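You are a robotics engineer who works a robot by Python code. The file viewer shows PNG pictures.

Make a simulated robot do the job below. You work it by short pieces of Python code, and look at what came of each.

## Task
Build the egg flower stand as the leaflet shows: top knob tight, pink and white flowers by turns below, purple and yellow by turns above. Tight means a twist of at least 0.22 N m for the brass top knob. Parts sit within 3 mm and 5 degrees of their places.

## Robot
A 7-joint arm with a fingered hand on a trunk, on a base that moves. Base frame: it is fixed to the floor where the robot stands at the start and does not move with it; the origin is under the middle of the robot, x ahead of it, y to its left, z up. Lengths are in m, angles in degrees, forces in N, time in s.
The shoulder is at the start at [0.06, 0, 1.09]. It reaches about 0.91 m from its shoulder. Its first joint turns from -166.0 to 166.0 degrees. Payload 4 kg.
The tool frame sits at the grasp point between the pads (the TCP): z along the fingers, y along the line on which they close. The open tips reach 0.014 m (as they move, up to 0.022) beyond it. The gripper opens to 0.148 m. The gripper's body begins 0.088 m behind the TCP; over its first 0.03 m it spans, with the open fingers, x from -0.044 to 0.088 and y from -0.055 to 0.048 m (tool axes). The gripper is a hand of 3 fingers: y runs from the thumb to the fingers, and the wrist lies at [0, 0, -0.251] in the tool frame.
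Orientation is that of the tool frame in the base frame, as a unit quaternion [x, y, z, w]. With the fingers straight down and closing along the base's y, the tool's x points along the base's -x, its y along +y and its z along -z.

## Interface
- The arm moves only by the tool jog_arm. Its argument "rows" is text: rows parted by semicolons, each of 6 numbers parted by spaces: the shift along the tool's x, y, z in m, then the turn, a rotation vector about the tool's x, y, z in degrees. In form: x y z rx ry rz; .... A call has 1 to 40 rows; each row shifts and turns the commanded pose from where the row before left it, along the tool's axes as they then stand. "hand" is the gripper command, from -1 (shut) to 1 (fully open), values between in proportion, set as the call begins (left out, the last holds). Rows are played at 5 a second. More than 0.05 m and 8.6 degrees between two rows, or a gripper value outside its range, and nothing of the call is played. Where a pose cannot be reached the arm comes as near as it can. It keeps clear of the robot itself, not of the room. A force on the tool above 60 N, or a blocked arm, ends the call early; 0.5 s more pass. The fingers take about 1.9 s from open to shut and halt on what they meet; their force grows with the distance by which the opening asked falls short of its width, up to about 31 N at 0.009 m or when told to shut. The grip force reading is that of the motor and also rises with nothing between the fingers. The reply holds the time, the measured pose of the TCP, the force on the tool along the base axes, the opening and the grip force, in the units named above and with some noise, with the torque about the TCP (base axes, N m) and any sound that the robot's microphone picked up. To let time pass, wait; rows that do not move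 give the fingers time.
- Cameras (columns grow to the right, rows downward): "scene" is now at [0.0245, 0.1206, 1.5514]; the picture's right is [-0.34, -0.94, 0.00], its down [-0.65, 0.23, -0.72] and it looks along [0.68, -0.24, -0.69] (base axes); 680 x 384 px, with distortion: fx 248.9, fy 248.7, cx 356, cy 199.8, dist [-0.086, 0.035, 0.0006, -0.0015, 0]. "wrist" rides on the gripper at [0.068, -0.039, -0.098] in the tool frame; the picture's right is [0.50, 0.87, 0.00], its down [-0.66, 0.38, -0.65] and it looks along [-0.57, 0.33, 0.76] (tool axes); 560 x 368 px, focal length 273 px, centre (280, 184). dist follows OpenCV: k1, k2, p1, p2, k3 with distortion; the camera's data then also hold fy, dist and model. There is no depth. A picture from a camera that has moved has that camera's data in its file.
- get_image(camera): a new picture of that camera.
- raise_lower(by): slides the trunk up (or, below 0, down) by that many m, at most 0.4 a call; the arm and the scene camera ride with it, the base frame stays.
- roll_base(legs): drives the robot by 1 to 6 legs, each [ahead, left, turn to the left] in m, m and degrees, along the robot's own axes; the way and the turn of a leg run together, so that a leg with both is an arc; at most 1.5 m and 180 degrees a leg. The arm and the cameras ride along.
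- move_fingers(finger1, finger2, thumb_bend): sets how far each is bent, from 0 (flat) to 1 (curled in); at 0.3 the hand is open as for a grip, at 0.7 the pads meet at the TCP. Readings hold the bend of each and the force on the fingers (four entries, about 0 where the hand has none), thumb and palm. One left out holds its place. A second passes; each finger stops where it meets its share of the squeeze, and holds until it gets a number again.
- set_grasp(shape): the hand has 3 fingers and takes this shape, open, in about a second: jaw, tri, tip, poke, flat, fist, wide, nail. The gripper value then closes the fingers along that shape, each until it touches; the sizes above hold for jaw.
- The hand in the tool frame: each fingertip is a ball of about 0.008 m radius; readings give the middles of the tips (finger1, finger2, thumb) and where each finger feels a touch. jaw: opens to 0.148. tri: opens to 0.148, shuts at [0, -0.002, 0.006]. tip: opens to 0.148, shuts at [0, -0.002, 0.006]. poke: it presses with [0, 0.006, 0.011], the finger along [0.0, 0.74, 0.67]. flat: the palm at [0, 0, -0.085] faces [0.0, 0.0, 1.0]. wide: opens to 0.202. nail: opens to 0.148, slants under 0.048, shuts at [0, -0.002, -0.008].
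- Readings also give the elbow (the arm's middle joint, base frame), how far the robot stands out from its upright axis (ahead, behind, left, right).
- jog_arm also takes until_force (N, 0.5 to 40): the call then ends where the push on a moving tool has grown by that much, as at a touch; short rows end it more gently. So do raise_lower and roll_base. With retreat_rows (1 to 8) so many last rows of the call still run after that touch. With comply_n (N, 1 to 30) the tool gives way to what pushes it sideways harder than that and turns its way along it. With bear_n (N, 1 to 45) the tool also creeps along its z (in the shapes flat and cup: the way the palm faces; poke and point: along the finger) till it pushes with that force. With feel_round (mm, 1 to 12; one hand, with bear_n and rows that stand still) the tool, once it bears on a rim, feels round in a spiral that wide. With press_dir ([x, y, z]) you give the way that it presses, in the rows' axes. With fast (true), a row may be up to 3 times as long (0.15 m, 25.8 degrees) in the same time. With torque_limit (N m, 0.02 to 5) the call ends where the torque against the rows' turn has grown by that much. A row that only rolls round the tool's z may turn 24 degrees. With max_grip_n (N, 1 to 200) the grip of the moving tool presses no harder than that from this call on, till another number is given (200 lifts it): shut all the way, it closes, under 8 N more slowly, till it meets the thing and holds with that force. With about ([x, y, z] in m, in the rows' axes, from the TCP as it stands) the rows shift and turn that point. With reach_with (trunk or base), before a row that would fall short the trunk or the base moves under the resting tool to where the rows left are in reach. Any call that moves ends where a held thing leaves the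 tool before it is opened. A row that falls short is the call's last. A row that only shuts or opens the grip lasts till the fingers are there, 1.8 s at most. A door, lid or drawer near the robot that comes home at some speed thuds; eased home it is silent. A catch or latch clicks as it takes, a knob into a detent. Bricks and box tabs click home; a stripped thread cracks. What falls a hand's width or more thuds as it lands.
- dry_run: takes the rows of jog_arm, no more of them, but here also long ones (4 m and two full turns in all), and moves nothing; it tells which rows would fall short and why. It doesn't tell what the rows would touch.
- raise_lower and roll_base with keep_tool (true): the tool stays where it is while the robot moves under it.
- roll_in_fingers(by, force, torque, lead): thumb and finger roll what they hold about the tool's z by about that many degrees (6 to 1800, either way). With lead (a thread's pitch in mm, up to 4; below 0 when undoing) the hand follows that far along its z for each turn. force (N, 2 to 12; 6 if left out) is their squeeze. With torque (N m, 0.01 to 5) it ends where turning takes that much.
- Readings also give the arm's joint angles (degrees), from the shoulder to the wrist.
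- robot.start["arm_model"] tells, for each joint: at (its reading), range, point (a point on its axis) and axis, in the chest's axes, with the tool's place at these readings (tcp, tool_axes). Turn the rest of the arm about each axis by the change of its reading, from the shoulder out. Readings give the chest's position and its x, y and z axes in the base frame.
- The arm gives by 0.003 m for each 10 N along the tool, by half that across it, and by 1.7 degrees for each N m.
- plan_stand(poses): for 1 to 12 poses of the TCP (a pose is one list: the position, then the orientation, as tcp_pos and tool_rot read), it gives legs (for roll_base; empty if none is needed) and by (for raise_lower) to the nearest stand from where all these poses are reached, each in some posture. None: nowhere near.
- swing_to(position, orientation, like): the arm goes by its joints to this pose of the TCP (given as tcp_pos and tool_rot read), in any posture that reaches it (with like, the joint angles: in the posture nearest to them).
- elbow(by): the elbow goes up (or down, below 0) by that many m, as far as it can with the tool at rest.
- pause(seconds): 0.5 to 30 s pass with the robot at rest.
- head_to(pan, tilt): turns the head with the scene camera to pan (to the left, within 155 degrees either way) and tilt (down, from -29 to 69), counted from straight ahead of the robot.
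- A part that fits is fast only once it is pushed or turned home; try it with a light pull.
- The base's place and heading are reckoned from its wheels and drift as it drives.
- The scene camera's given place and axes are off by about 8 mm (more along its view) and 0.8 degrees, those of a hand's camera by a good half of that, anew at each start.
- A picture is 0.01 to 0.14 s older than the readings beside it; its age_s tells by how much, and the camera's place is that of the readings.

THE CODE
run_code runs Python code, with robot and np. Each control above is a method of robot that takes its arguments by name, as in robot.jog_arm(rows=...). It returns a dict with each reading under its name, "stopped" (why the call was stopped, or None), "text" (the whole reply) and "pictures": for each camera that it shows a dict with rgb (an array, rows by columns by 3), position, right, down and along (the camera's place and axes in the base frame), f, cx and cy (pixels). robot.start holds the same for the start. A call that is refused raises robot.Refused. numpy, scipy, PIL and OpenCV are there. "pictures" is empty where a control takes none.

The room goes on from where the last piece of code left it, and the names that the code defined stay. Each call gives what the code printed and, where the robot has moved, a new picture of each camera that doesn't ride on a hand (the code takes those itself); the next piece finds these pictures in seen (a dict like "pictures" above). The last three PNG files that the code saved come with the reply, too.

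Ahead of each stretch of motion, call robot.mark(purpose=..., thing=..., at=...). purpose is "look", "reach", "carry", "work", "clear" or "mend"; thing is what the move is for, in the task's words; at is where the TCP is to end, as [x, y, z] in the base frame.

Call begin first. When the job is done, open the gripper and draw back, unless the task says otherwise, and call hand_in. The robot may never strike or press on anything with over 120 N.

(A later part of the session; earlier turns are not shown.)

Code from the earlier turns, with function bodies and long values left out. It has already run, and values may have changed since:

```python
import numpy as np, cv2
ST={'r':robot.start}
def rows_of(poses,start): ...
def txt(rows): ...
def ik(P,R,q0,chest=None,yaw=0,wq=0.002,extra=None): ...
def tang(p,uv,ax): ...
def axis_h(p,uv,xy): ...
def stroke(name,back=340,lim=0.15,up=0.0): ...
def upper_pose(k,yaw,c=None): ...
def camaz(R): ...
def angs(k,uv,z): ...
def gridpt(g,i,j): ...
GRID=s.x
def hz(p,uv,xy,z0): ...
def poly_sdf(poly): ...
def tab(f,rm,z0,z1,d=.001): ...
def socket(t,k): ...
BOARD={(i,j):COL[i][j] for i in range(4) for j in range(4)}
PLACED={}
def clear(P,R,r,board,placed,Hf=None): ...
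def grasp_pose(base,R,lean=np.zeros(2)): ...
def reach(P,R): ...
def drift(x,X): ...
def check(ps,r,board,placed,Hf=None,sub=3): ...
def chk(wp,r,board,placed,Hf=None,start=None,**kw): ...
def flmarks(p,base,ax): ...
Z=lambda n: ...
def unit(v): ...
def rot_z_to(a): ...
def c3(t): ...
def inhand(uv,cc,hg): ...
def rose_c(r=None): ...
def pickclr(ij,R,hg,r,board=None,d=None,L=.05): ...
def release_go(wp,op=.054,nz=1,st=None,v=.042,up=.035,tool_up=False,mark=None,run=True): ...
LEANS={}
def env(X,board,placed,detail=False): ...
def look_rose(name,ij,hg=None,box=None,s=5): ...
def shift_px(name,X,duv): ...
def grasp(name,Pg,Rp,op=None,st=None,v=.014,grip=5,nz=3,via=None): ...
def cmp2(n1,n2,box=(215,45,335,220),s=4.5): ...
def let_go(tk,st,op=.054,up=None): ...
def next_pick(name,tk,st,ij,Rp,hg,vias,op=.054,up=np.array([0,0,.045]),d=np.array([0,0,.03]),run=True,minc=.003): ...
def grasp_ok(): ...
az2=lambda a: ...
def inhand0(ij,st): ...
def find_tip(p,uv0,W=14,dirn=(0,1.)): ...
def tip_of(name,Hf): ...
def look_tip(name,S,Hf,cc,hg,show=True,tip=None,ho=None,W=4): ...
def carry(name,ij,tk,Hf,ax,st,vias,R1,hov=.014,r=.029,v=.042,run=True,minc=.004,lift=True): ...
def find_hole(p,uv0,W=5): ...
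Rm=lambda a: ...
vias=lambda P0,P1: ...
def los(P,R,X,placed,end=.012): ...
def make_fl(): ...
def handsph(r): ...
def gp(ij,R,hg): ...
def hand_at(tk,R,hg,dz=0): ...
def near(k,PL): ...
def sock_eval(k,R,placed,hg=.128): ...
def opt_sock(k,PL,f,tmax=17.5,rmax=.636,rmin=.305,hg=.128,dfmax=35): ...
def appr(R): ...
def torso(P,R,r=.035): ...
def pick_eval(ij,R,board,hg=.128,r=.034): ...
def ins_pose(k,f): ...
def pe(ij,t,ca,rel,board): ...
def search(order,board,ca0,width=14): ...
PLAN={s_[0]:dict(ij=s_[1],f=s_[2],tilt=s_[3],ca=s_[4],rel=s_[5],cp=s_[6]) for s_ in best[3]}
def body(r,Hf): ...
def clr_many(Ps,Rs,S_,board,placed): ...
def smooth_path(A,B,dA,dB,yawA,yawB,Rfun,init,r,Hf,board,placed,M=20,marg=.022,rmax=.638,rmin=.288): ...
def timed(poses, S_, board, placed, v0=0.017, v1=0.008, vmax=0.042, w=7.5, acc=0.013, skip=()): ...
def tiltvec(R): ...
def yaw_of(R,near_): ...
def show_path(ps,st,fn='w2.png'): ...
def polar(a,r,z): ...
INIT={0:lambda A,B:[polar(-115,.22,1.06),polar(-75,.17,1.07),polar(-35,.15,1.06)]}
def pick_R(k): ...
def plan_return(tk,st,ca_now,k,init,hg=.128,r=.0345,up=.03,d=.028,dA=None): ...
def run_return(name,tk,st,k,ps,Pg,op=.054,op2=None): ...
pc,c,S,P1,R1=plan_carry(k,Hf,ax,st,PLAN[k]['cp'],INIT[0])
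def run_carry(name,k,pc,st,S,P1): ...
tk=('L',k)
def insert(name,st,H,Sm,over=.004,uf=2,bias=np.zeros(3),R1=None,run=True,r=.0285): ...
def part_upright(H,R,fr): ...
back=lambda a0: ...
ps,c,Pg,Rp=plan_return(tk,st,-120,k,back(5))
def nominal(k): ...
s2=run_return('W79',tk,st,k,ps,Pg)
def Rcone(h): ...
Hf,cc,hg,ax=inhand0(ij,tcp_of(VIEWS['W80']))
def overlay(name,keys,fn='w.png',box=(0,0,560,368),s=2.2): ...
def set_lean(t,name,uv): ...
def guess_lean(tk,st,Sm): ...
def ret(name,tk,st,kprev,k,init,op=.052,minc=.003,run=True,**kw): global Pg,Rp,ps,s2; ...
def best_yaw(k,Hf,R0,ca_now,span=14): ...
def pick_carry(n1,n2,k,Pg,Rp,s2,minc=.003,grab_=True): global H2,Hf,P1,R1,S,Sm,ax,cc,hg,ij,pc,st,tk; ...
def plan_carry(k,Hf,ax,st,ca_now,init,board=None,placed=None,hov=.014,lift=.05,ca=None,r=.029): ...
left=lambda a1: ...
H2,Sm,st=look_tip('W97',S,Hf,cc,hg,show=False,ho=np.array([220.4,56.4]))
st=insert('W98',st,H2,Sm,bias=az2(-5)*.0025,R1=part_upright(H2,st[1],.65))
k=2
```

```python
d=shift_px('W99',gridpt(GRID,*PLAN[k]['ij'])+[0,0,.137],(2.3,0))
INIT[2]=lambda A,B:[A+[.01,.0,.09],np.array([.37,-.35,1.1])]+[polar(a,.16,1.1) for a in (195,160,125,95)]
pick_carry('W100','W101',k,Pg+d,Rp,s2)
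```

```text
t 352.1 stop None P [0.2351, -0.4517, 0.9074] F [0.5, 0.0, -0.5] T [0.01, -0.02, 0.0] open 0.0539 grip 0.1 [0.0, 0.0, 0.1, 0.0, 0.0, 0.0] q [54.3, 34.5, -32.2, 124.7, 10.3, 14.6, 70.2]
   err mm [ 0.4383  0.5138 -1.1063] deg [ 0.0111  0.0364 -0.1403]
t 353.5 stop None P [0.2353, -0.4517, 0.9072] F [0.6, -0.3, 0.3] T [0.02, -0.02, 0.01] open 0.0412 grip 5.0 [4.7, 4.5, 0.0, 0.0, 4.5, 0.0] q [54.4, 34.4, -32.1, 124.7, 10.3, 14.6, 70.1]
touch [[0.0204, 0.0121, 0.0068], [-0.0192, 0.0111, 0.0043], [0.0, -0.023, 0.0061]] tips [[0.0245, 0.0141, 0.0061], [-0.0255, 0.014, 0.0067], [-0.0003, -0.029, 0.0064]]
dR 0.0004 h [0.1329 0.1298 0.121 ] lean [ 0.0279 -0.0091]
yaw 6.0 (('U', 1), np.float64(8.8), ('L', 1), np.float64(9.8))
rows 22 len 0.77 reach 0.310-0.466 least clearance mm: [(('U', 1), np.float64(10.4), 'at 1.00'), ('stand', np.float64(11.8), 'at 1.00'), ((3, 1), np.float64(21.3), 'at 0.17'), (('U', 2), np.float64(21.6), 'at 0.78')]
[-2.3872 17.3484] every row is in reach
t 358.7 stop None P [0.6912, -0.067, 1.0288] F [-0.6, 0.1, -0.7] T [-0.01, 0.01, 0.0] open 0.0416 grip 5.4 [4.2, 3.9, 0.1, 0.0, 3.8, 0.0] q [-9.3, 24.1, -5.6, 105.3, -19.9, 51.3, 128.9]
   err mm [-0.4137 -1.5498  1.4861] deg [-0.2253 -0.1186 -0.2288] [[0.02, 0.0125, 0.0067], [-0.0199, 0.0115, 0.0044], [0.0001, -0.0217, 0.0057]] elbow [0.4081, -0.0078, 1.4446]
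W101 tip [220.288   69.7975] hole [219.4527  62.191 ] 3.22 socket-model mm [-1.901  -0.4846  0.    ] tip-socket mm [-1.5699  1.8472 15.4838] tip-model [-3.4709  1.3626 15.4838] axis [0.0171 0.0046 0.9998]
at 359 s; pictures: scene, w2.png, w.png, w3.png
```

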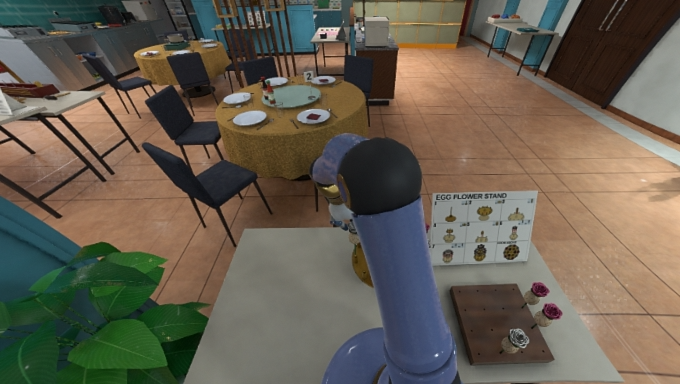

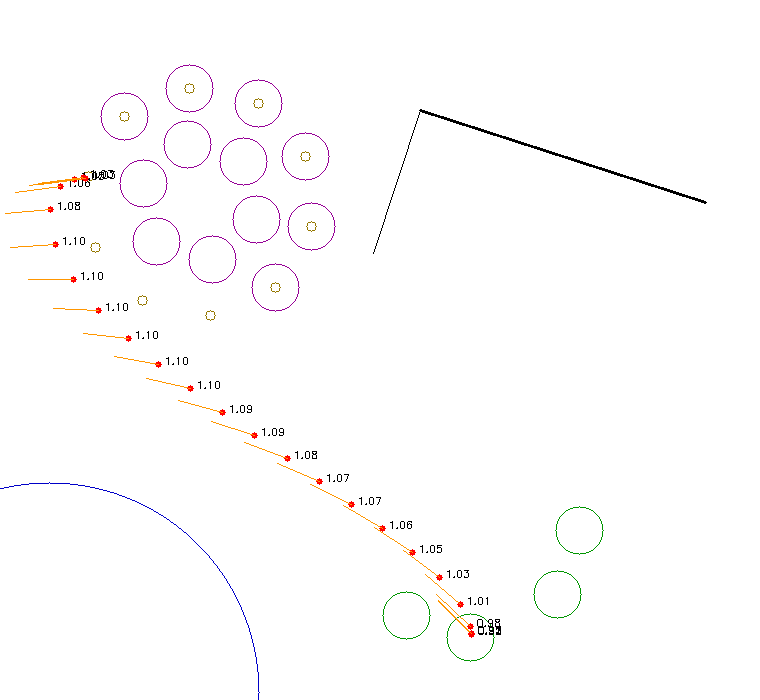

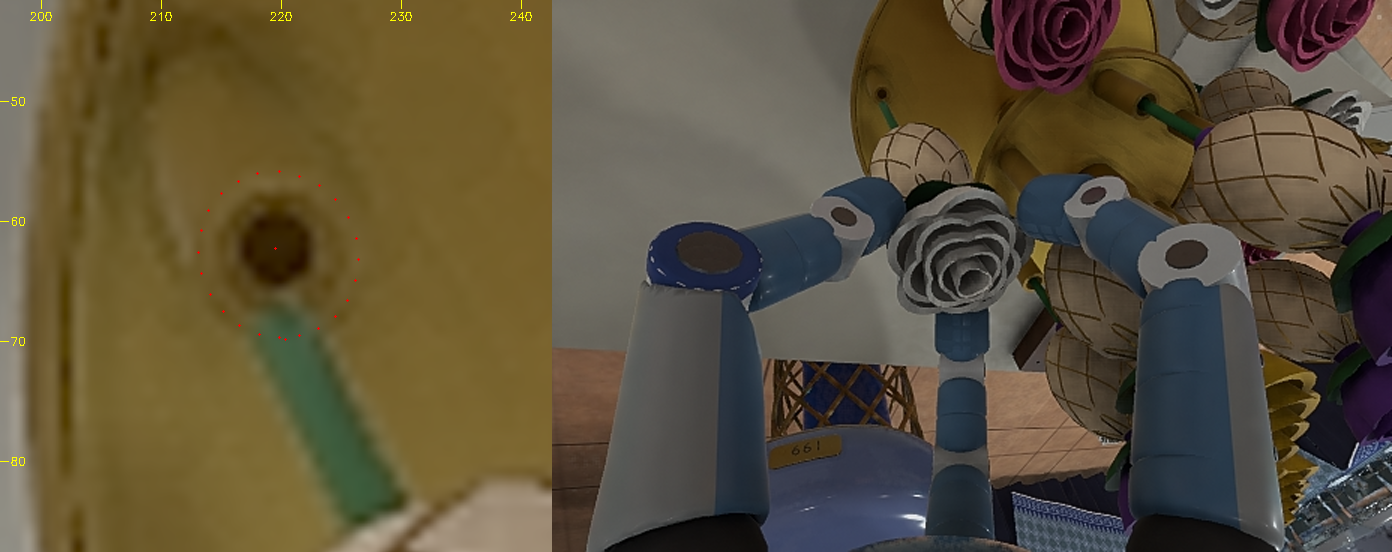

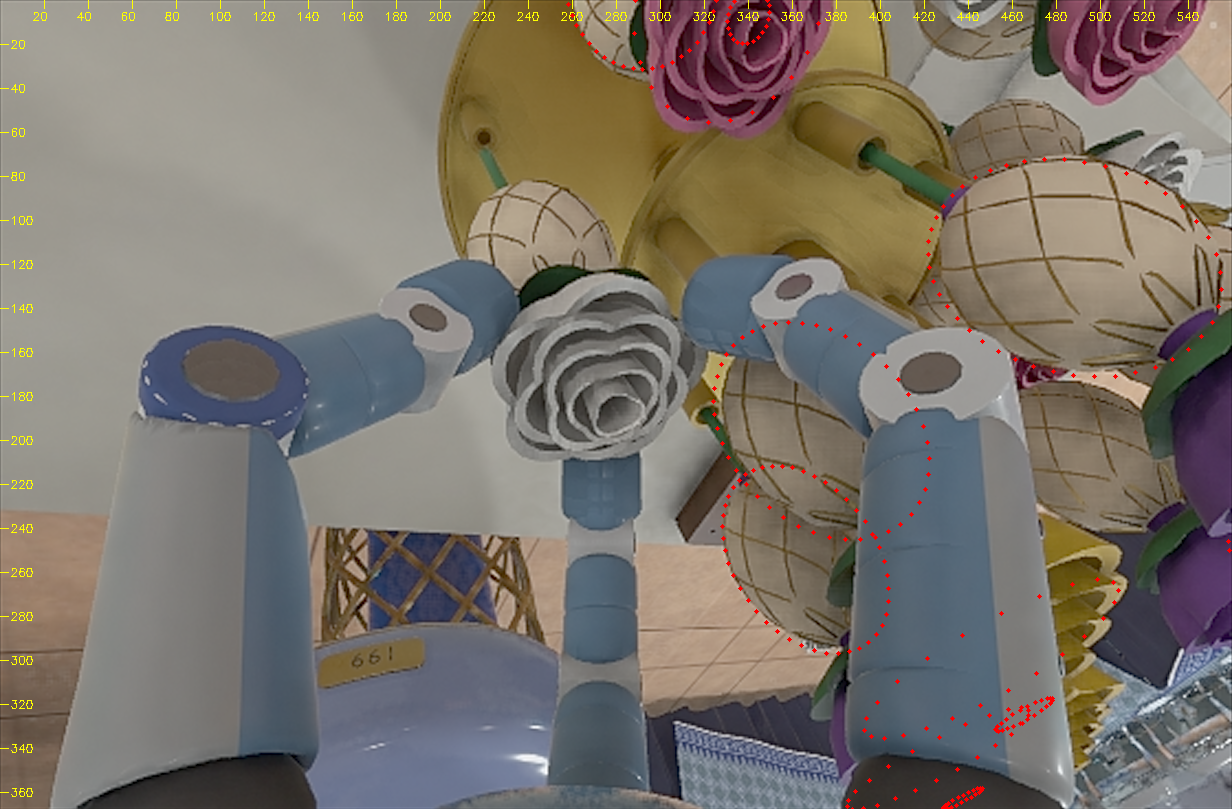

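```python
LEANS[('U',1)]=np.array([-.0045,.0045])/.172
st=insert('W102',st,H2,Sm,bias=az2(25)*.0025,R1=part_upright(H2,st[1],.25));cmp2('W101','W102',box=(195,30,315,220))
```

```text
hand clearance on the way in [(('U', 1), np.float64(10.0), 0), (('L', 1), np.float64(10.5), 11), ('stand', np.float64(22.0), 11)]
t 361.8 stop stopped in row 12: the force on the tool changed by as much as was asked; the commanded pose now lies on the row's line, as far along as the tool got P [0.6927, -0.0669, 0.9781] F [0.3, 0.3, 0.1] T [0.01, -0.01, 0.02] open 0.0425 grip 5.2 [4.3, 4.2, 0.1, 0.1, 4.3, 0.0] q [-10.1, 29.3, -6.8, 107.5, -20.9, 44.1, 131.5]
h0-socket mm [ 0.7863  0.8276 -7.0234] (seated: -7.8) rose offset [2.8498 1.4409] [[0.0204, 0.0129, 0.006], [-0.0204, 0.0122, 0.0057], [0.0, -0.0214, 0.005]]
at 362 s; pictures: scene, w.png
```

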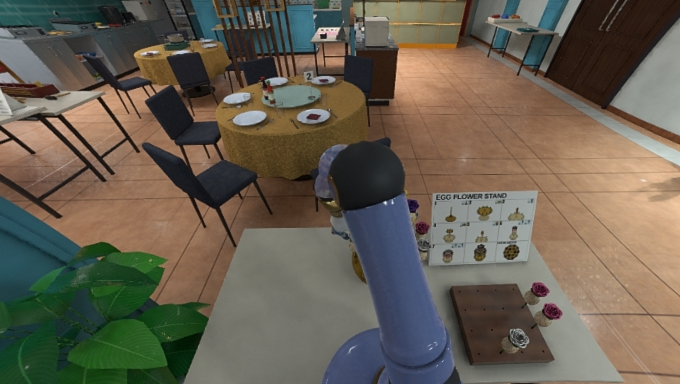

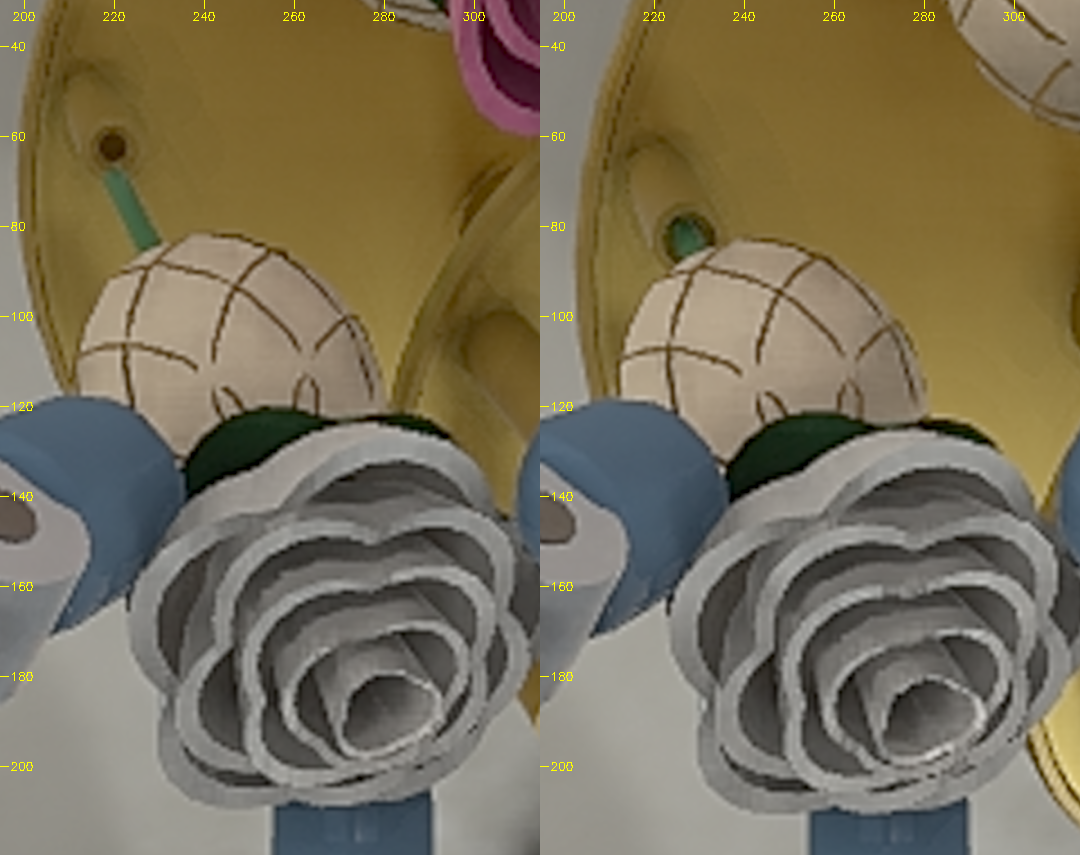

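```python
guess_lean(tk,st,Sm);k=3
ret('W103',tk,st,2,3,lambda A,B:[A+[-.01,.025,.07],polar(130,.12,1.15),polar(200,.12,1.15),np.array([.43,-.42,1.06]),B+[.0,.02,.05]],op=.054,minc=.003)
```

```text
rows 23 len 0.81 reach 0.347-0.465 least clearance mm: [(('L', 2), np.float64(1.6), 'at 0.02'), ((1, 3), np.float64(6.8), 'at 1.00'), (('L', 1), np.float64(8.2), 'at 0.00'), (('U', 1), np.float64(14.6), 'at 0.02')]
every row is in reach 0.006767864068951903
t 363.3 stop None P [0.6928, -0.0669, 0.9785] F [0.4, 0.5, 0.4] T [-0.02, -0.01, 0.03] open 0.054 grip 0.0 [0.0, 0.0, 0.1, 0.1, 0.1, 0.0] q [-10.1, 29.2, -6.7, 107.5, -20.8, 44.1, 131.5]
t 368.4 stop None P [0.3435, -0.5554, 0.9335] F [0.3, 0.1, 0.3] T [-0.01, 0.0, 0.0] open 0.0539 grip 0.0 [0.1, 0.0, 0.1, 0.0, 0.0, 0.0] q [62.5, 39.0, -23.2, 103.8, 38.8, 27.6, -21.7]
   err mm [ 0.9262  0.4449 -2.6784]
to grasp [-0.7514  4.3828 24.605 ]
at 368 s; pictures: scene, w2.png, w.png
```

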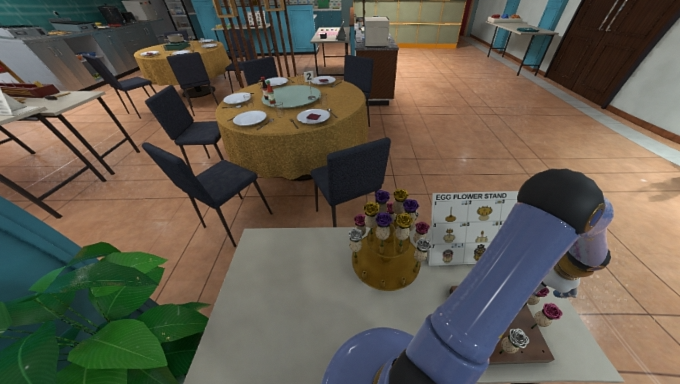

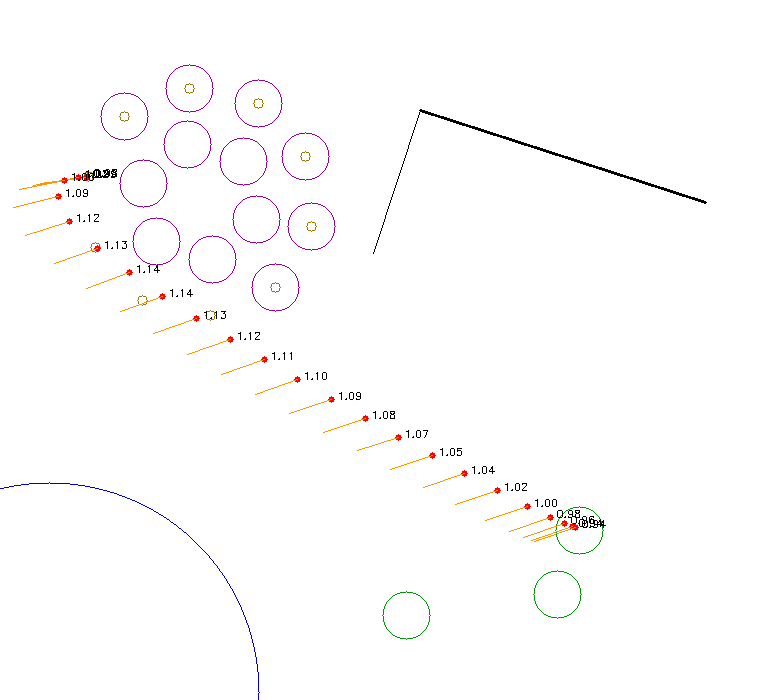

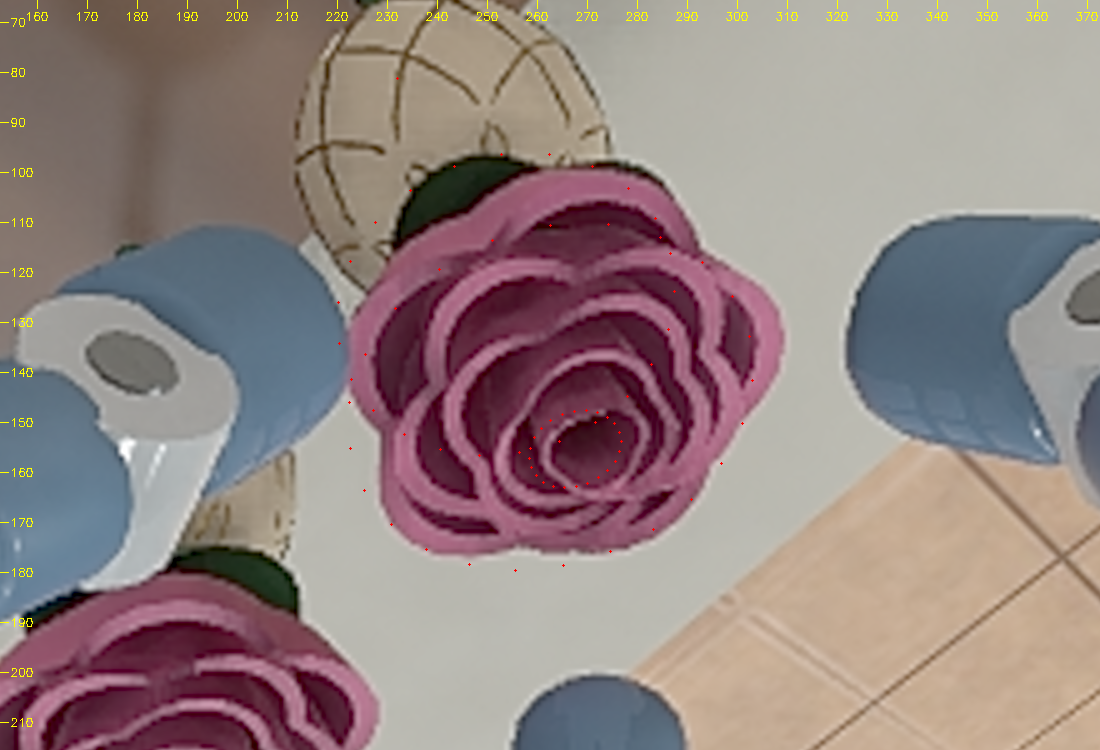

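```python
d=shift_px('W103',gridpt(GRID,*PLAN[k]['ij'])+[0,0,.137],(2.3,0))
INIT[3]=lambda A,B:[A+[.01,.02,.07],np.array([.42,-.38,1.08])]+[polar(a,.165,1.08) for a in (200,165,135)]
pick_carry('W104','W105',k,Pg+d,Rp,s2)
```

```text
t 369.5 stop None P [0.3438, -0.5607, 0.9097] F [-0.3, -0.4, 0.6] T [0.01, -0.01, -0.02] open 0.0539 grip 0.0 [0.0, 0.1, 0.0, 0.1, 0.0, 0.1] q [64.0, 42.4, -21.3, 102.2, 39.9, 25.8, -23.0]
   err mm [-0.5208  0.2996  1.2151] deg [0.2823 0.2855 0.4202]
t 370.8 stop None P [0.3438, -0.5612, 0.9078] F [0.7, 0.4, -1.2] T [0.02, -0.01, -0.02] open 0.043 grip 4.5 [4.3, 4.8, 0.0, 0.1, 4.6, 0.1] q [64.1, 42.5, -21.1, 102.1, 39.9, 25.7, -23.1]
touch [[0.0193, 0.0123, 0.0059], [-0.0184, 0.0118, 0.0037], [0.0007, -0.0237, 0.0063]] tips [[0.0254, 0.0144, 0.0055], [-0.0253, 0.0142, 0.0051], [0.0007, -0.0289, 0.0063]]
dR 0.0 h [0.1331 0.1316 0.1212] lean [ 0.0411 -0.0079]
yaw 4.0 (('U', 1), np.float64(10.4), ('L', 2), np.float64(9.8))
rows 19 len 0.68 reach 0.288-0.475 least clearance mm: [('stand', np.float64(11.8), 'at 1.00'), (('U', 1), np.float64(13.6), 'at 1.00'), (('U', 2), np.float64(17.5), 'at 1.00'), ((2, 3), np.float64(25.0), 'at 0.06')]
[-11.4296  13.8624] every row is in reach
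t 375.4 stop None P [0.6212, -0.0737, 1.0259] F [0.3, -0.4, -0.3] T [0.02, 0.0, 0.01] open 0.043 grip 5.0 [4.4, 4.0, 0.1, 0.0, 4.0, 0.0] q [5.8, 9.3, 9.0, 128.2, -28.5, 35.3, 101.4]
   err mm [ 0.9695  0.4095 -1.8398] deg [-0.2663  0.1429 -0.2618] [[0.0191, 0.0113, 0.0076], [-0.0192, 0.0124, 0.0041], [0.0, -0.0238, 0.0061]] elbow [0.3271, -0.0335, 1.4799]
W105 tip [219.244   69.9628] hole [216.7879  58.5309] 3.15 socket-model mm [-1.5948 -0.3268  0.    ] tip-socket mm [-4.3428 -3.1294 12.4523] tip-model [-5.9376 -3.4562 12.4523] axis [0.0333 0.0394 0.9987]
at 375 s; pictures: scene, w2.png, w.png, w3.png
```

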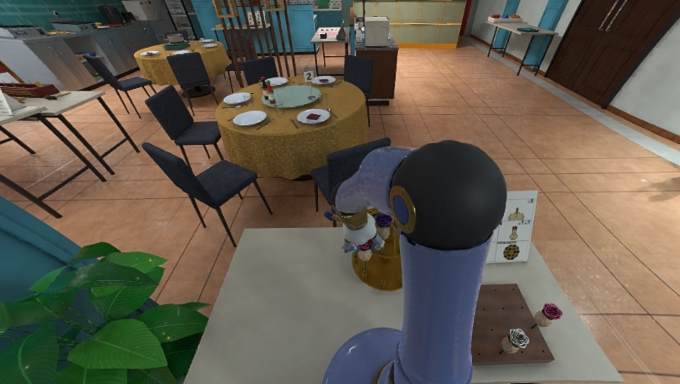

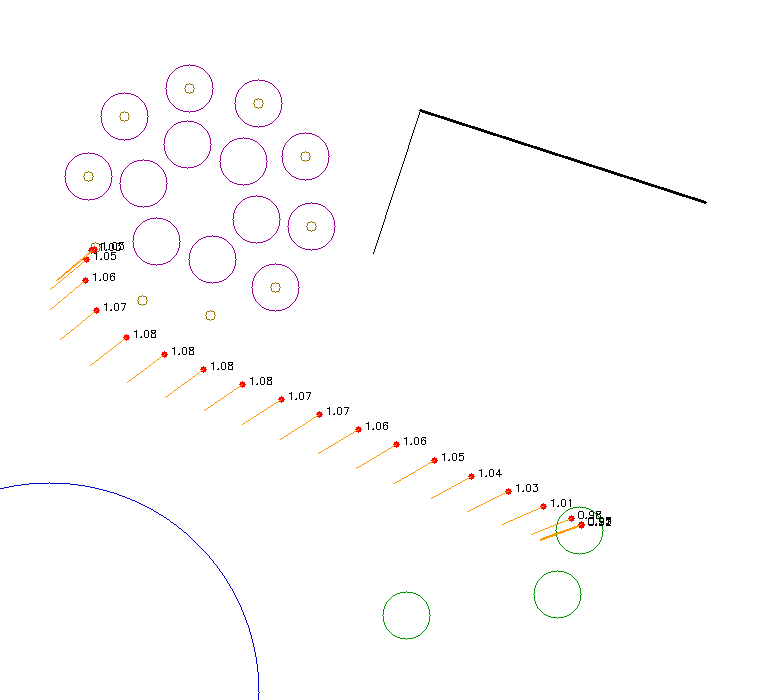

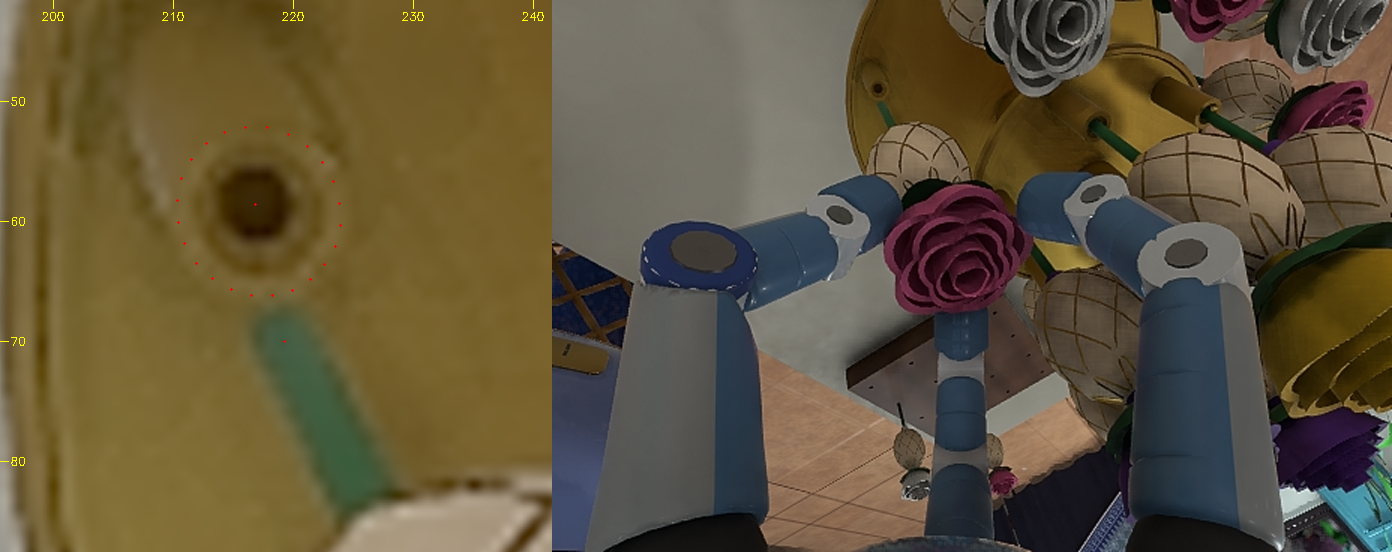

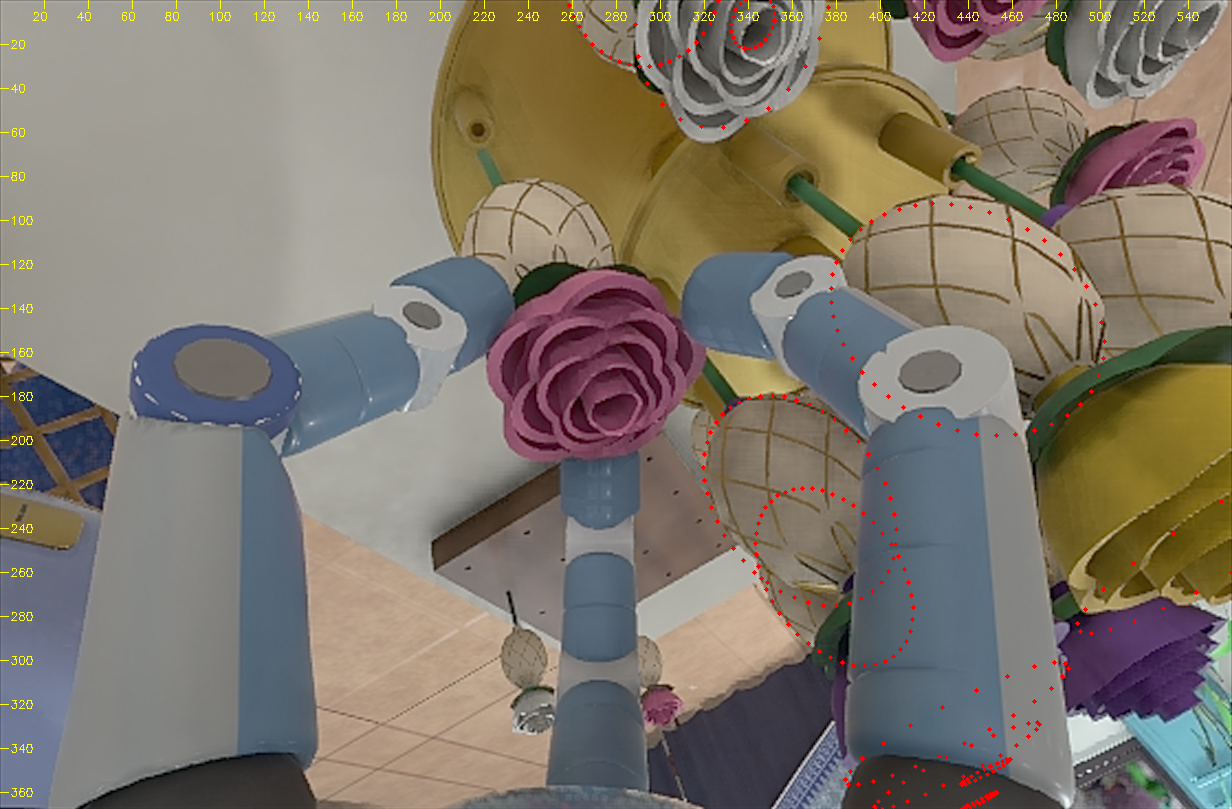

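```python
st=insert('W106',st,H2,Sm,bias=az2(60)*.0025,R1=part_upright(H2,st[1],.6));cmp2('W105','W106',box=(195,30,315,220))
```

```text
hand clearance on the way in [(('L', 2), np.float64(10.5), 11), (('U', 1), np.float64(11.8), 1), (('U', 2), np.float64(16.1), 6)]
t 378.5 stop stopped in row 12: the force on the tool changed by as much as was asked; the commanded pose now lies on the row's line, as far along as the tool got P [0.6223, -0.0751, 0.9779] F [1.2, 0.6, 0.4] T [0.01, -0.04, -0.02] open 0.0438 grip 4.1 [4.7, 4.3, 0.1, 0.1, 4.4, 0.0] q [3.4, 15.0, 5.3, 131.7, -35.5, 25.3, 109.1]
h0-socket mm [ 0.3158  0.3066 -7.3955] (seated: -7.8) rose offset [1.7806 2.135 ] [[0.0204, 0.0126, 0.0062], [-0.0185, 0.0117, 0.0051], [0.0001, -0.024, 0.0064]]
at 379 s; pictures: scene, w.png
```

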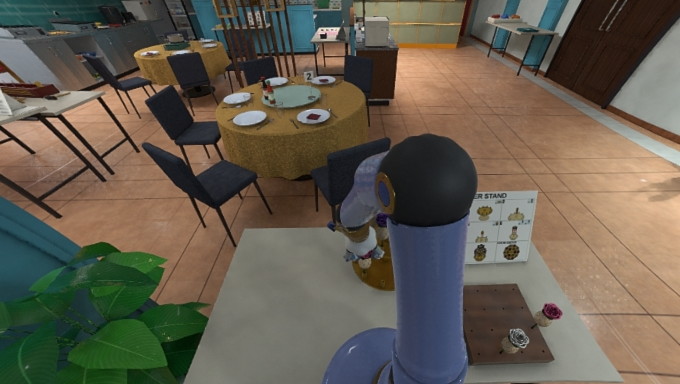

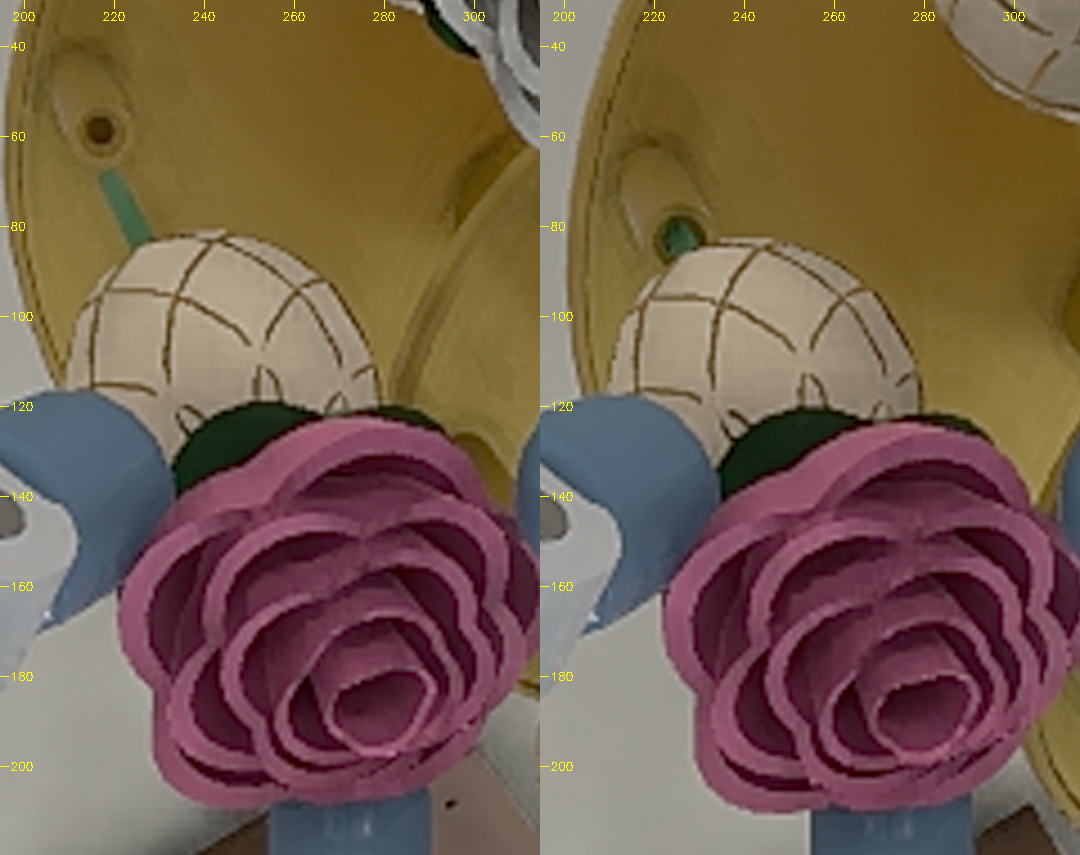

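```python
guess_lean(tk,st,Sm);k=4;PL=dict(PLACED);PL[tk]='x'
o,e,x=opt_sock(4,PL,240,rmin=.295);print(x,e)
PLAN[4].update(tilt=o[0],ca=(o[2]+255)%360-255,rel=o[1]-o[2]);print(PLAN[4])
INIT[4]=lambda A,B:[A+[.01,.0,.07],np.array([.40,-.30,1.08]),polar(190,.17,1.09),polar(165,.15,1.06)]
def qtraj(poses,q0):
    q=np.array(q0,float);o=[]
    for P,R in poses: q,e=ik(P,R,q,wq=.02);o.append(np.r_[q,e])
    return np.round(np.array(o),0)
for cp in(-60,-140,-200):
    PLAN[4]['cp']=cp;Hn,an,sn=nominal(4);print(cp,pick_eval(PLAN[4]['ij'],sn[1],BOARD))
    pc,c2,S_,P1,R1=plan_carry(k,Hn,an,sn,cp,INIT[k],placed=PL);show_path(pc,sn,'p%d.png'%-cp)
    print(qtraj(([sn]+pc+[(P1-[0,0,.05],R1)])[::-1],ST['r']['joint angles'])[::-1][[0,3,6,9,12,-3,-1]])
```

```text
[13.4779 16.4171 -6.1717] ((np.float64(0.005784879896497312), ('U', 2), 5), (np.float64(0.005783622972892418), ('L', 3), 2), np.float64(0.31104385013088487), np.float64(0.2952285408346227))
{'ij': (3, 1), 'f': 240, 'tilt': np.float64(13.477869687985752), 'ca': np.float64(-96.83466011148437), 'rel': np.float64(262.58883050023036), 'cp': -140}
-60 (np.float64(0.14667026223408308), np.float64(0.379741626181948), np.float64(0.05827904078223409))
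rows 15 len 0.49 reach 0.288-0.383 least clearance mm: [(('U', 2), np.float64(8.6), 'at 1.00'), ('stand', np.float64(11.8), 'at 1.00'), (('U', 3), np.float64(25.3), 'at 1.00'), ('torso', np.float64(26.0), 'at 0.21')]
[[  79.   31.  -17.  123.   32.   38. -122.    0.]
 [  76.   25.  -20.  122.   28.   43. -117.    0.]
 [  65.    8.  -23.  130.   22.   48.  -95.    0.]
 [  52.   -6.  -13.  139.   16.   44.  -59.    0.]
 [  44.  -12.    7.  141.   13.   39.  -19.    0.]
 [  42.   -1.   26.  137.    1.   30.   20.    0.]
 [  41.    9.   26.  141.  -12.   18.   33.    0.]]
-140 (np.float64(0.14572634297859344), np.float64(0.3081014376042348), np.float64(0.05913326952379502))
rows 15 len 0.49 reach 0.288-0.313 least clearance mm: [(('U', 2), np.float64(8.6), 'at 1.00'), ('stand', np.float64(11.8), 'at 1.00'), (('U', 3), np.float64(25.3), 'at 1.00'), ('table', np.float64(26.1), 'at 0.00')]
[[ 90.  23.  -1. 137.  38.  10. -48.   0.]
 [ 80.  16. -12. 137.  30.  18. -39.   0.]
 [ 66.  -1. -15. 139.  14.  31. -21.   0.]
 [ 56. -11.  -3. 141.   8.  37.  -7.   0.]
 [ 47. -13.  12. 141.   9.  38.   5.   0.]
 [ 42.  -1.  26. 137.   1.  30.  20.   0.]
 [ 41.   9.  26. 141. -12.  18.  33.   0.]]
-200 (np.float64(0.14480734950791285), np.float64(0.31013375710219354), np.float64(0.06837293263872954))
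rows 18 len 0.50 reach 0.288-0.315 least clearance mm: [(('U', 2), np.float64(8.6), 'at 1.00'), ('stand', np.float64(11.8), 'at 1.00'), (('U', 3), np.float64(25.3), 'at 1.00'), ('table', np.float64(26.1), 'at 0.00')]
[[ 68.  24. -13. 137. -28.  10.  88.   0.]
 [ 73.  17.  -8. 136. -25.  18.  83.   0.]
 [ 76.   0.   3. 139. -13.  29.  61.   0.]
 [ 68.  -8.   9. 141.  -5.  34.  45.   0.]
 [ 58. -13.  13. 141.   1.  38.  32.   0.]
 [ 42.  -1.  26. 137.   1.  30.  20.   0.]
 [ 41.   9.  26. 141. -12.  18.  33.   0.]]
at 379 s; pictures: p60.png, p140.png, p200.png
```

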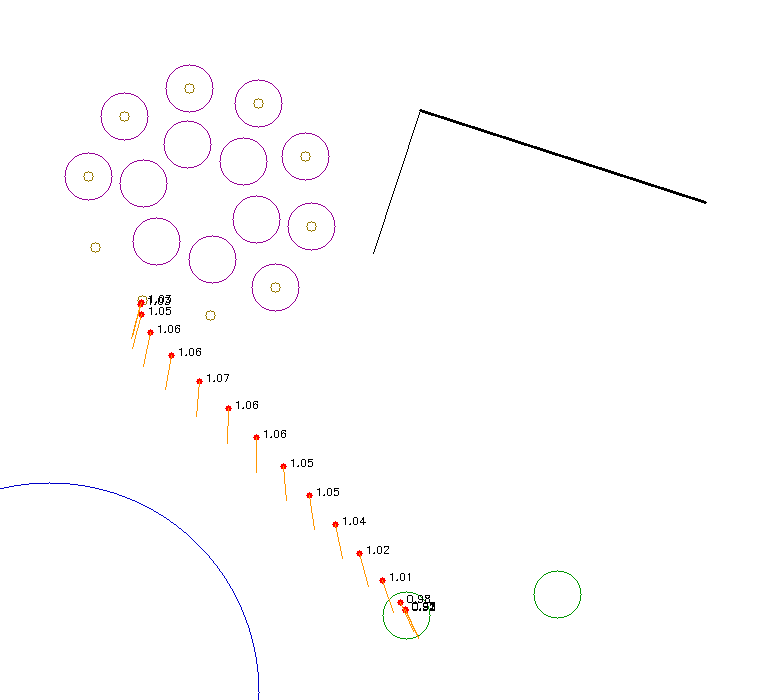

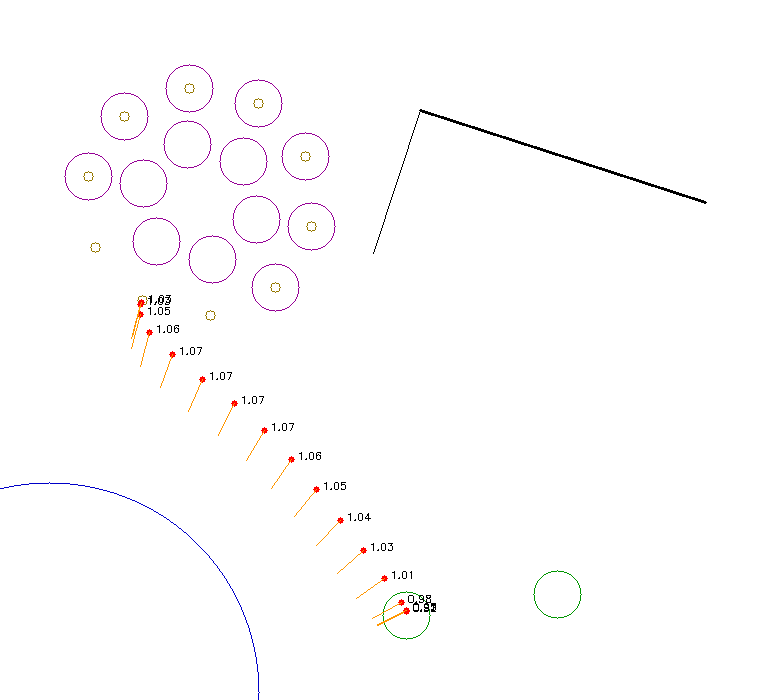

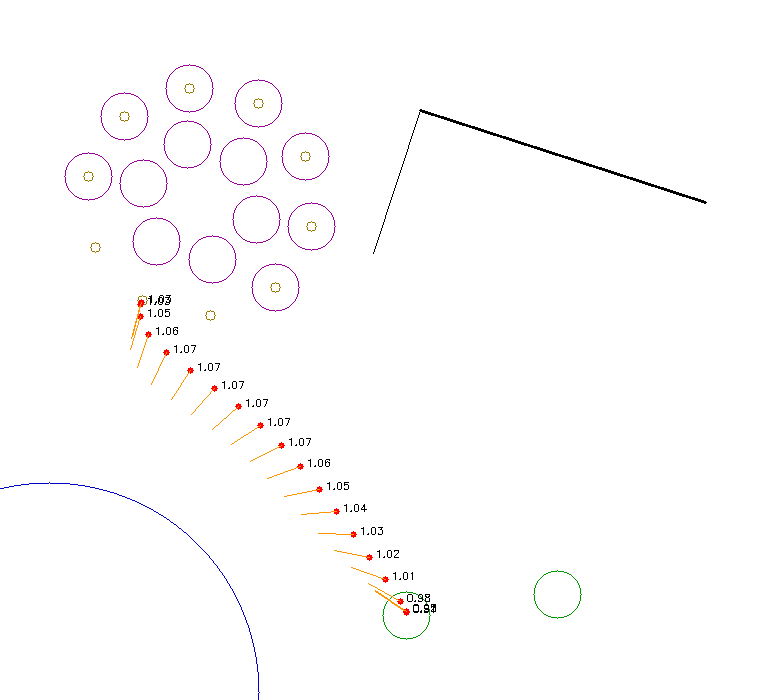

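```python
PLAN[4]['cp']=-95;Hn,an,sn=nominal(4)
pc,c2,S_,P1,R1=plan_carry(k,Hn,an,sn,-95,INIT[k],placed=PL)
t=robot.dry_run(rows=txt(rows_of([(st[0]+[-.05,.0,.12],st[1]),(np.array([.45,-.26,1.1]),sn[1]),(sn[0]+[0,0,.05],sn[1]),sn]+pc+[(P1-[0,0,.05],R1)],st)))['text'];print(t)
if t.startswith('every'): ret('W107',tk,st,3,4,lambda A,B:[A+[-.02,.015,.05],polar(160,.15,1.1),np.array([.42,-.28,1.08]),B+[.01,.01,.05]],op=.054,minc=.003)
```

```text
rows 15 len 0.49 reach 0.288-0.350 least clearance mm: [(('U', 2), np.float64(8.6), 'at 1.00'), ('stand', np.float64(11.8), 'at 1.00'), ('torso', np.float64(20.5), 'at 0.21'), (('U', 3), np.float64(25.3), 'at 1.00')]
every row is in reach
fingertips at the last pose, as now bent (base frame): [[0.595, -0.111, 0.977], [0.565, -0.15, 0.972], [0.546, -0.104, 0.966]]
rows 18 len 0.61 reach 0.288-0.346 least clearance mm: [(('L', 3), np.float64(2.4), 'at 0.03'), (('L', 2), np.float64(8.2), 'at 0.00'), ((3, 1), np.float64(9.0), 'at 1.00'), (('U', 1), np.float64(10.4), 'at 0.00')]
every row is in reach 0.00818758882469073
t 379.7 stop None P [0.6221, -0.0752, 0.9782] F [1.1, -0.5, 0.5] T [-0.03, -0.02, 0.01] open 0.0533 grip 0.1 [0.0, 0.0, 0.1, 0.0, 0.0, 0.0] q [3.5, 15.0, 5.3, 131.7, -35.4, 25.3, 109.1]
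t 383.9 stop None P [0.2558, -0.385, 0.9353] F [0.6, -0.9, -0.4] T [-0.01, 0.03, 0.04] open 0.0533 grip 0.0 [0.0, 0.0, 0.0, 0.1, 0.0, 0.1] q [-40.2, -32.4, -128.7, 129.9, -27.5, 28.8, -34.4]
   err mm [-0.4574  0.6019 -0.9577]
to grasp [-3.0771  1.0505 27.0179]
at 384 s; pictures: scene, w2.png, w.png
```

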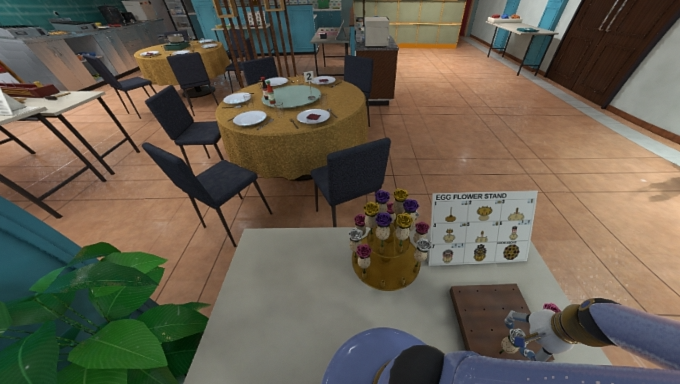

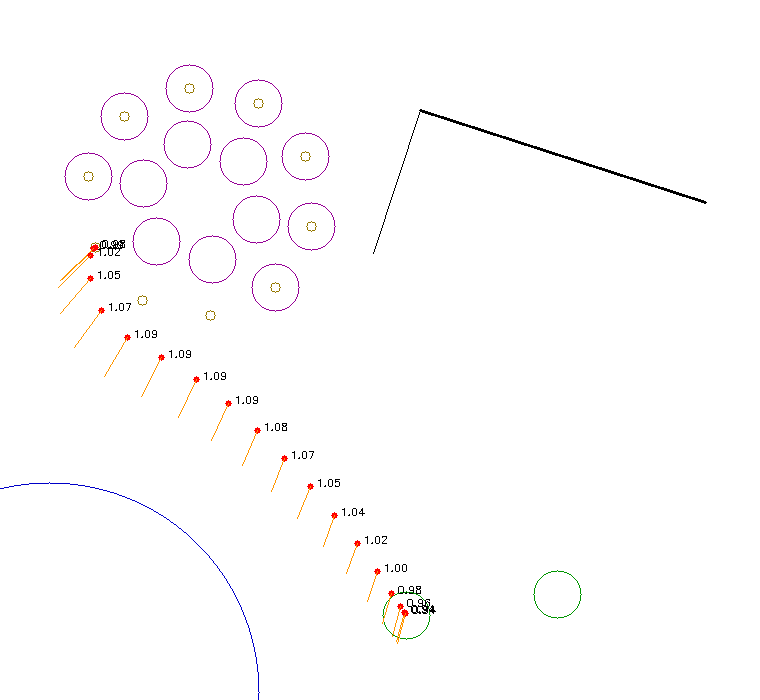

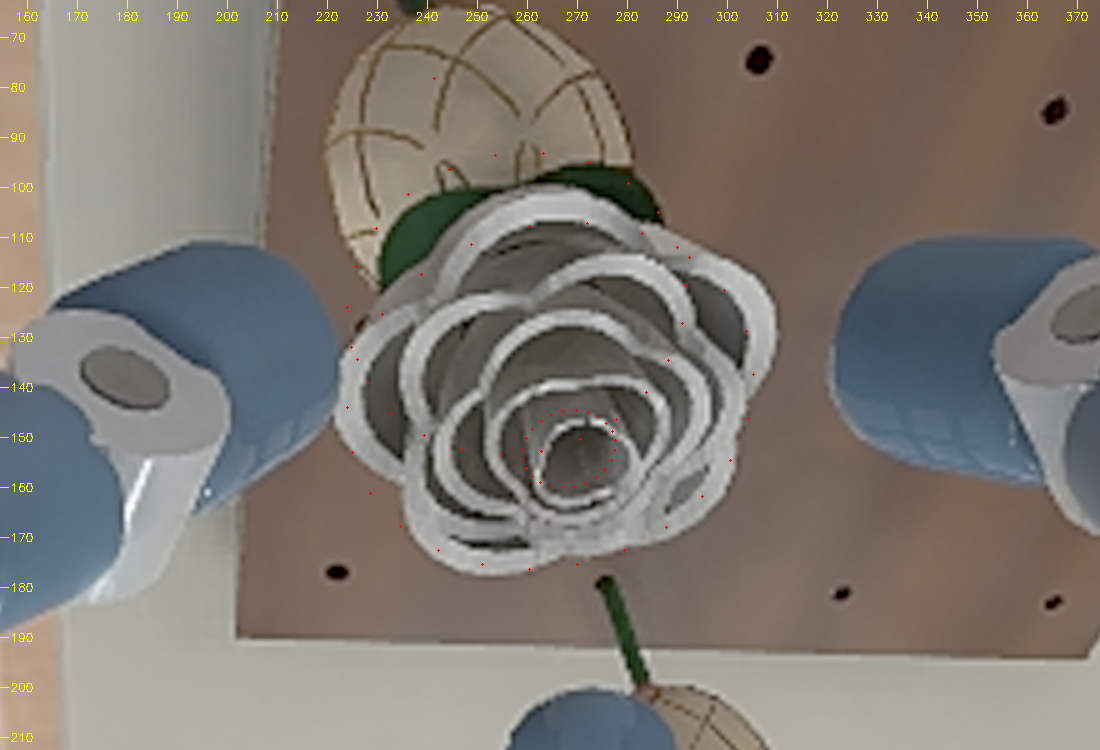

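```python
print(ST['r']['elbow'],ST['r']['chest position'])
d=shift_px('W107',gridpt(GRID,*PLAN[k]['ij'])+[0,0,.137],(1.8,1.5));ij=PLAN[k]['ij']
print(robot.dry_run(rows=txt(rows_of([(Pg+d,Rp)]+pc+[(P1-[0,0,.05],R1)],s2)))['text'])
print(qtraj([sn]+pc+[(P1-[0,0,.05],R1)],ST['r']['joint angles']))
st=grasp('W108',Pg+d,Rp,st=s2);print(grasp_ok(),ST['r']['elbow'])
```

```text
[0.1043, -0.179, 1.4248] [0.1782, -0.0309, 1.1513]
every row is in reach
fingertips at the last pose, as now bent (base frame): [[0.6, -0.108, 0.977], [0.564, -0.155, 0.972], [0.541, -0.1, 0.963]]
[[ -46.  -35. -135.  130.  -32.   24.  -31.    0.]
 [ -44.  -34. -133.  130.  -30.   26.  -32.    0.]
 [ -42.  -33. -130.  130.  -28.   28.  -33.    0.]
 [ -39.  -30. -126.  130.  -25.   31.  -35.    0.]
 [ -34.  -27. -119.  130.  -20.   35.  -38.    0.]
 [ -28.  -21. -110.  132.  -13.   36.  -39.    0.]
 [ -20.  -17.  -98.  135.   -7.   37.  -38.    0.]
 [ -10.  -16.  -81.  138.   -6.   38.  -32.    0.]
 [  -3.  -17.  -67.  140.   -8.   39.  -23.    0.]
 [  -1.  -18.  -57.  141.   -9.   39.  -13.    0.]
 [  -2.  -18.  -49.  141.   -9.   39.   -5.    0.]
 [  -3.  -17.  -41.  141.   -8.   39.    3.    0.]
 [  -5.  -15.  -35.  141.   -8.   38.   11.    0.]
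 [  -7.  -12.  -30.  141.   -7.   37.   18.    0.]
 [  -9.   -8.  -27.  139.   -5.   35.   23.    0.]
 [ -11.   -4.  -26.  138.   -3.   32.   23.    0.]
 [ -11.   -1.  -26.  137.   -0.   30.   22.    0.]
 [ -10.    1.  -26.  138.    1.   28.   20.    0.]
 [  -5.    9.  -21.  141.   12.   18.   10.    0.]]
t 385.0 stop None P [0.2599, -0.3873, 0.9074] F [-0.3, 0.0, -0.4] T [0.0, 0.0, 0.01] open 0.0533 grip 0.0 [0.0, 0.1, 0.0, 0.0, 0.1, 0.0] q [-45.7, -35.7, -134.5, 129.8, -31.8, 24.7, -30.8]
   err mm [ 0.0194  0.2473 -1.0069] deg [ 0.0382 -0.2117 -0.217 ]
t 386.5 stop None P [0.2596, -0.3871, 0.9071] F [-0.5, 0.0, -0.2] T [0.08, 0.05, -0.02] open 0.0422 grip 4.4 [4.2, 4.6, 0.1, 0.0, 4.9, 0.0] q [-45.8, -35.6, -134.6, 129.8, -31.9, 24.7, -30.8]
touch [[0.0216, 0.0107, 0.0042], [-0.0188, 0.0113, 0.0039], [-0.0002, -0.0244, 0.0058]] tips [[0.0248, 0.0137, 0.0056], [-0.0248, 0.0146, 0.0065], [-0.0001, -0.0292, 0.006]]
True [0.1064, -0.2022, 1.409]
at 387 s; pictures: scene
```

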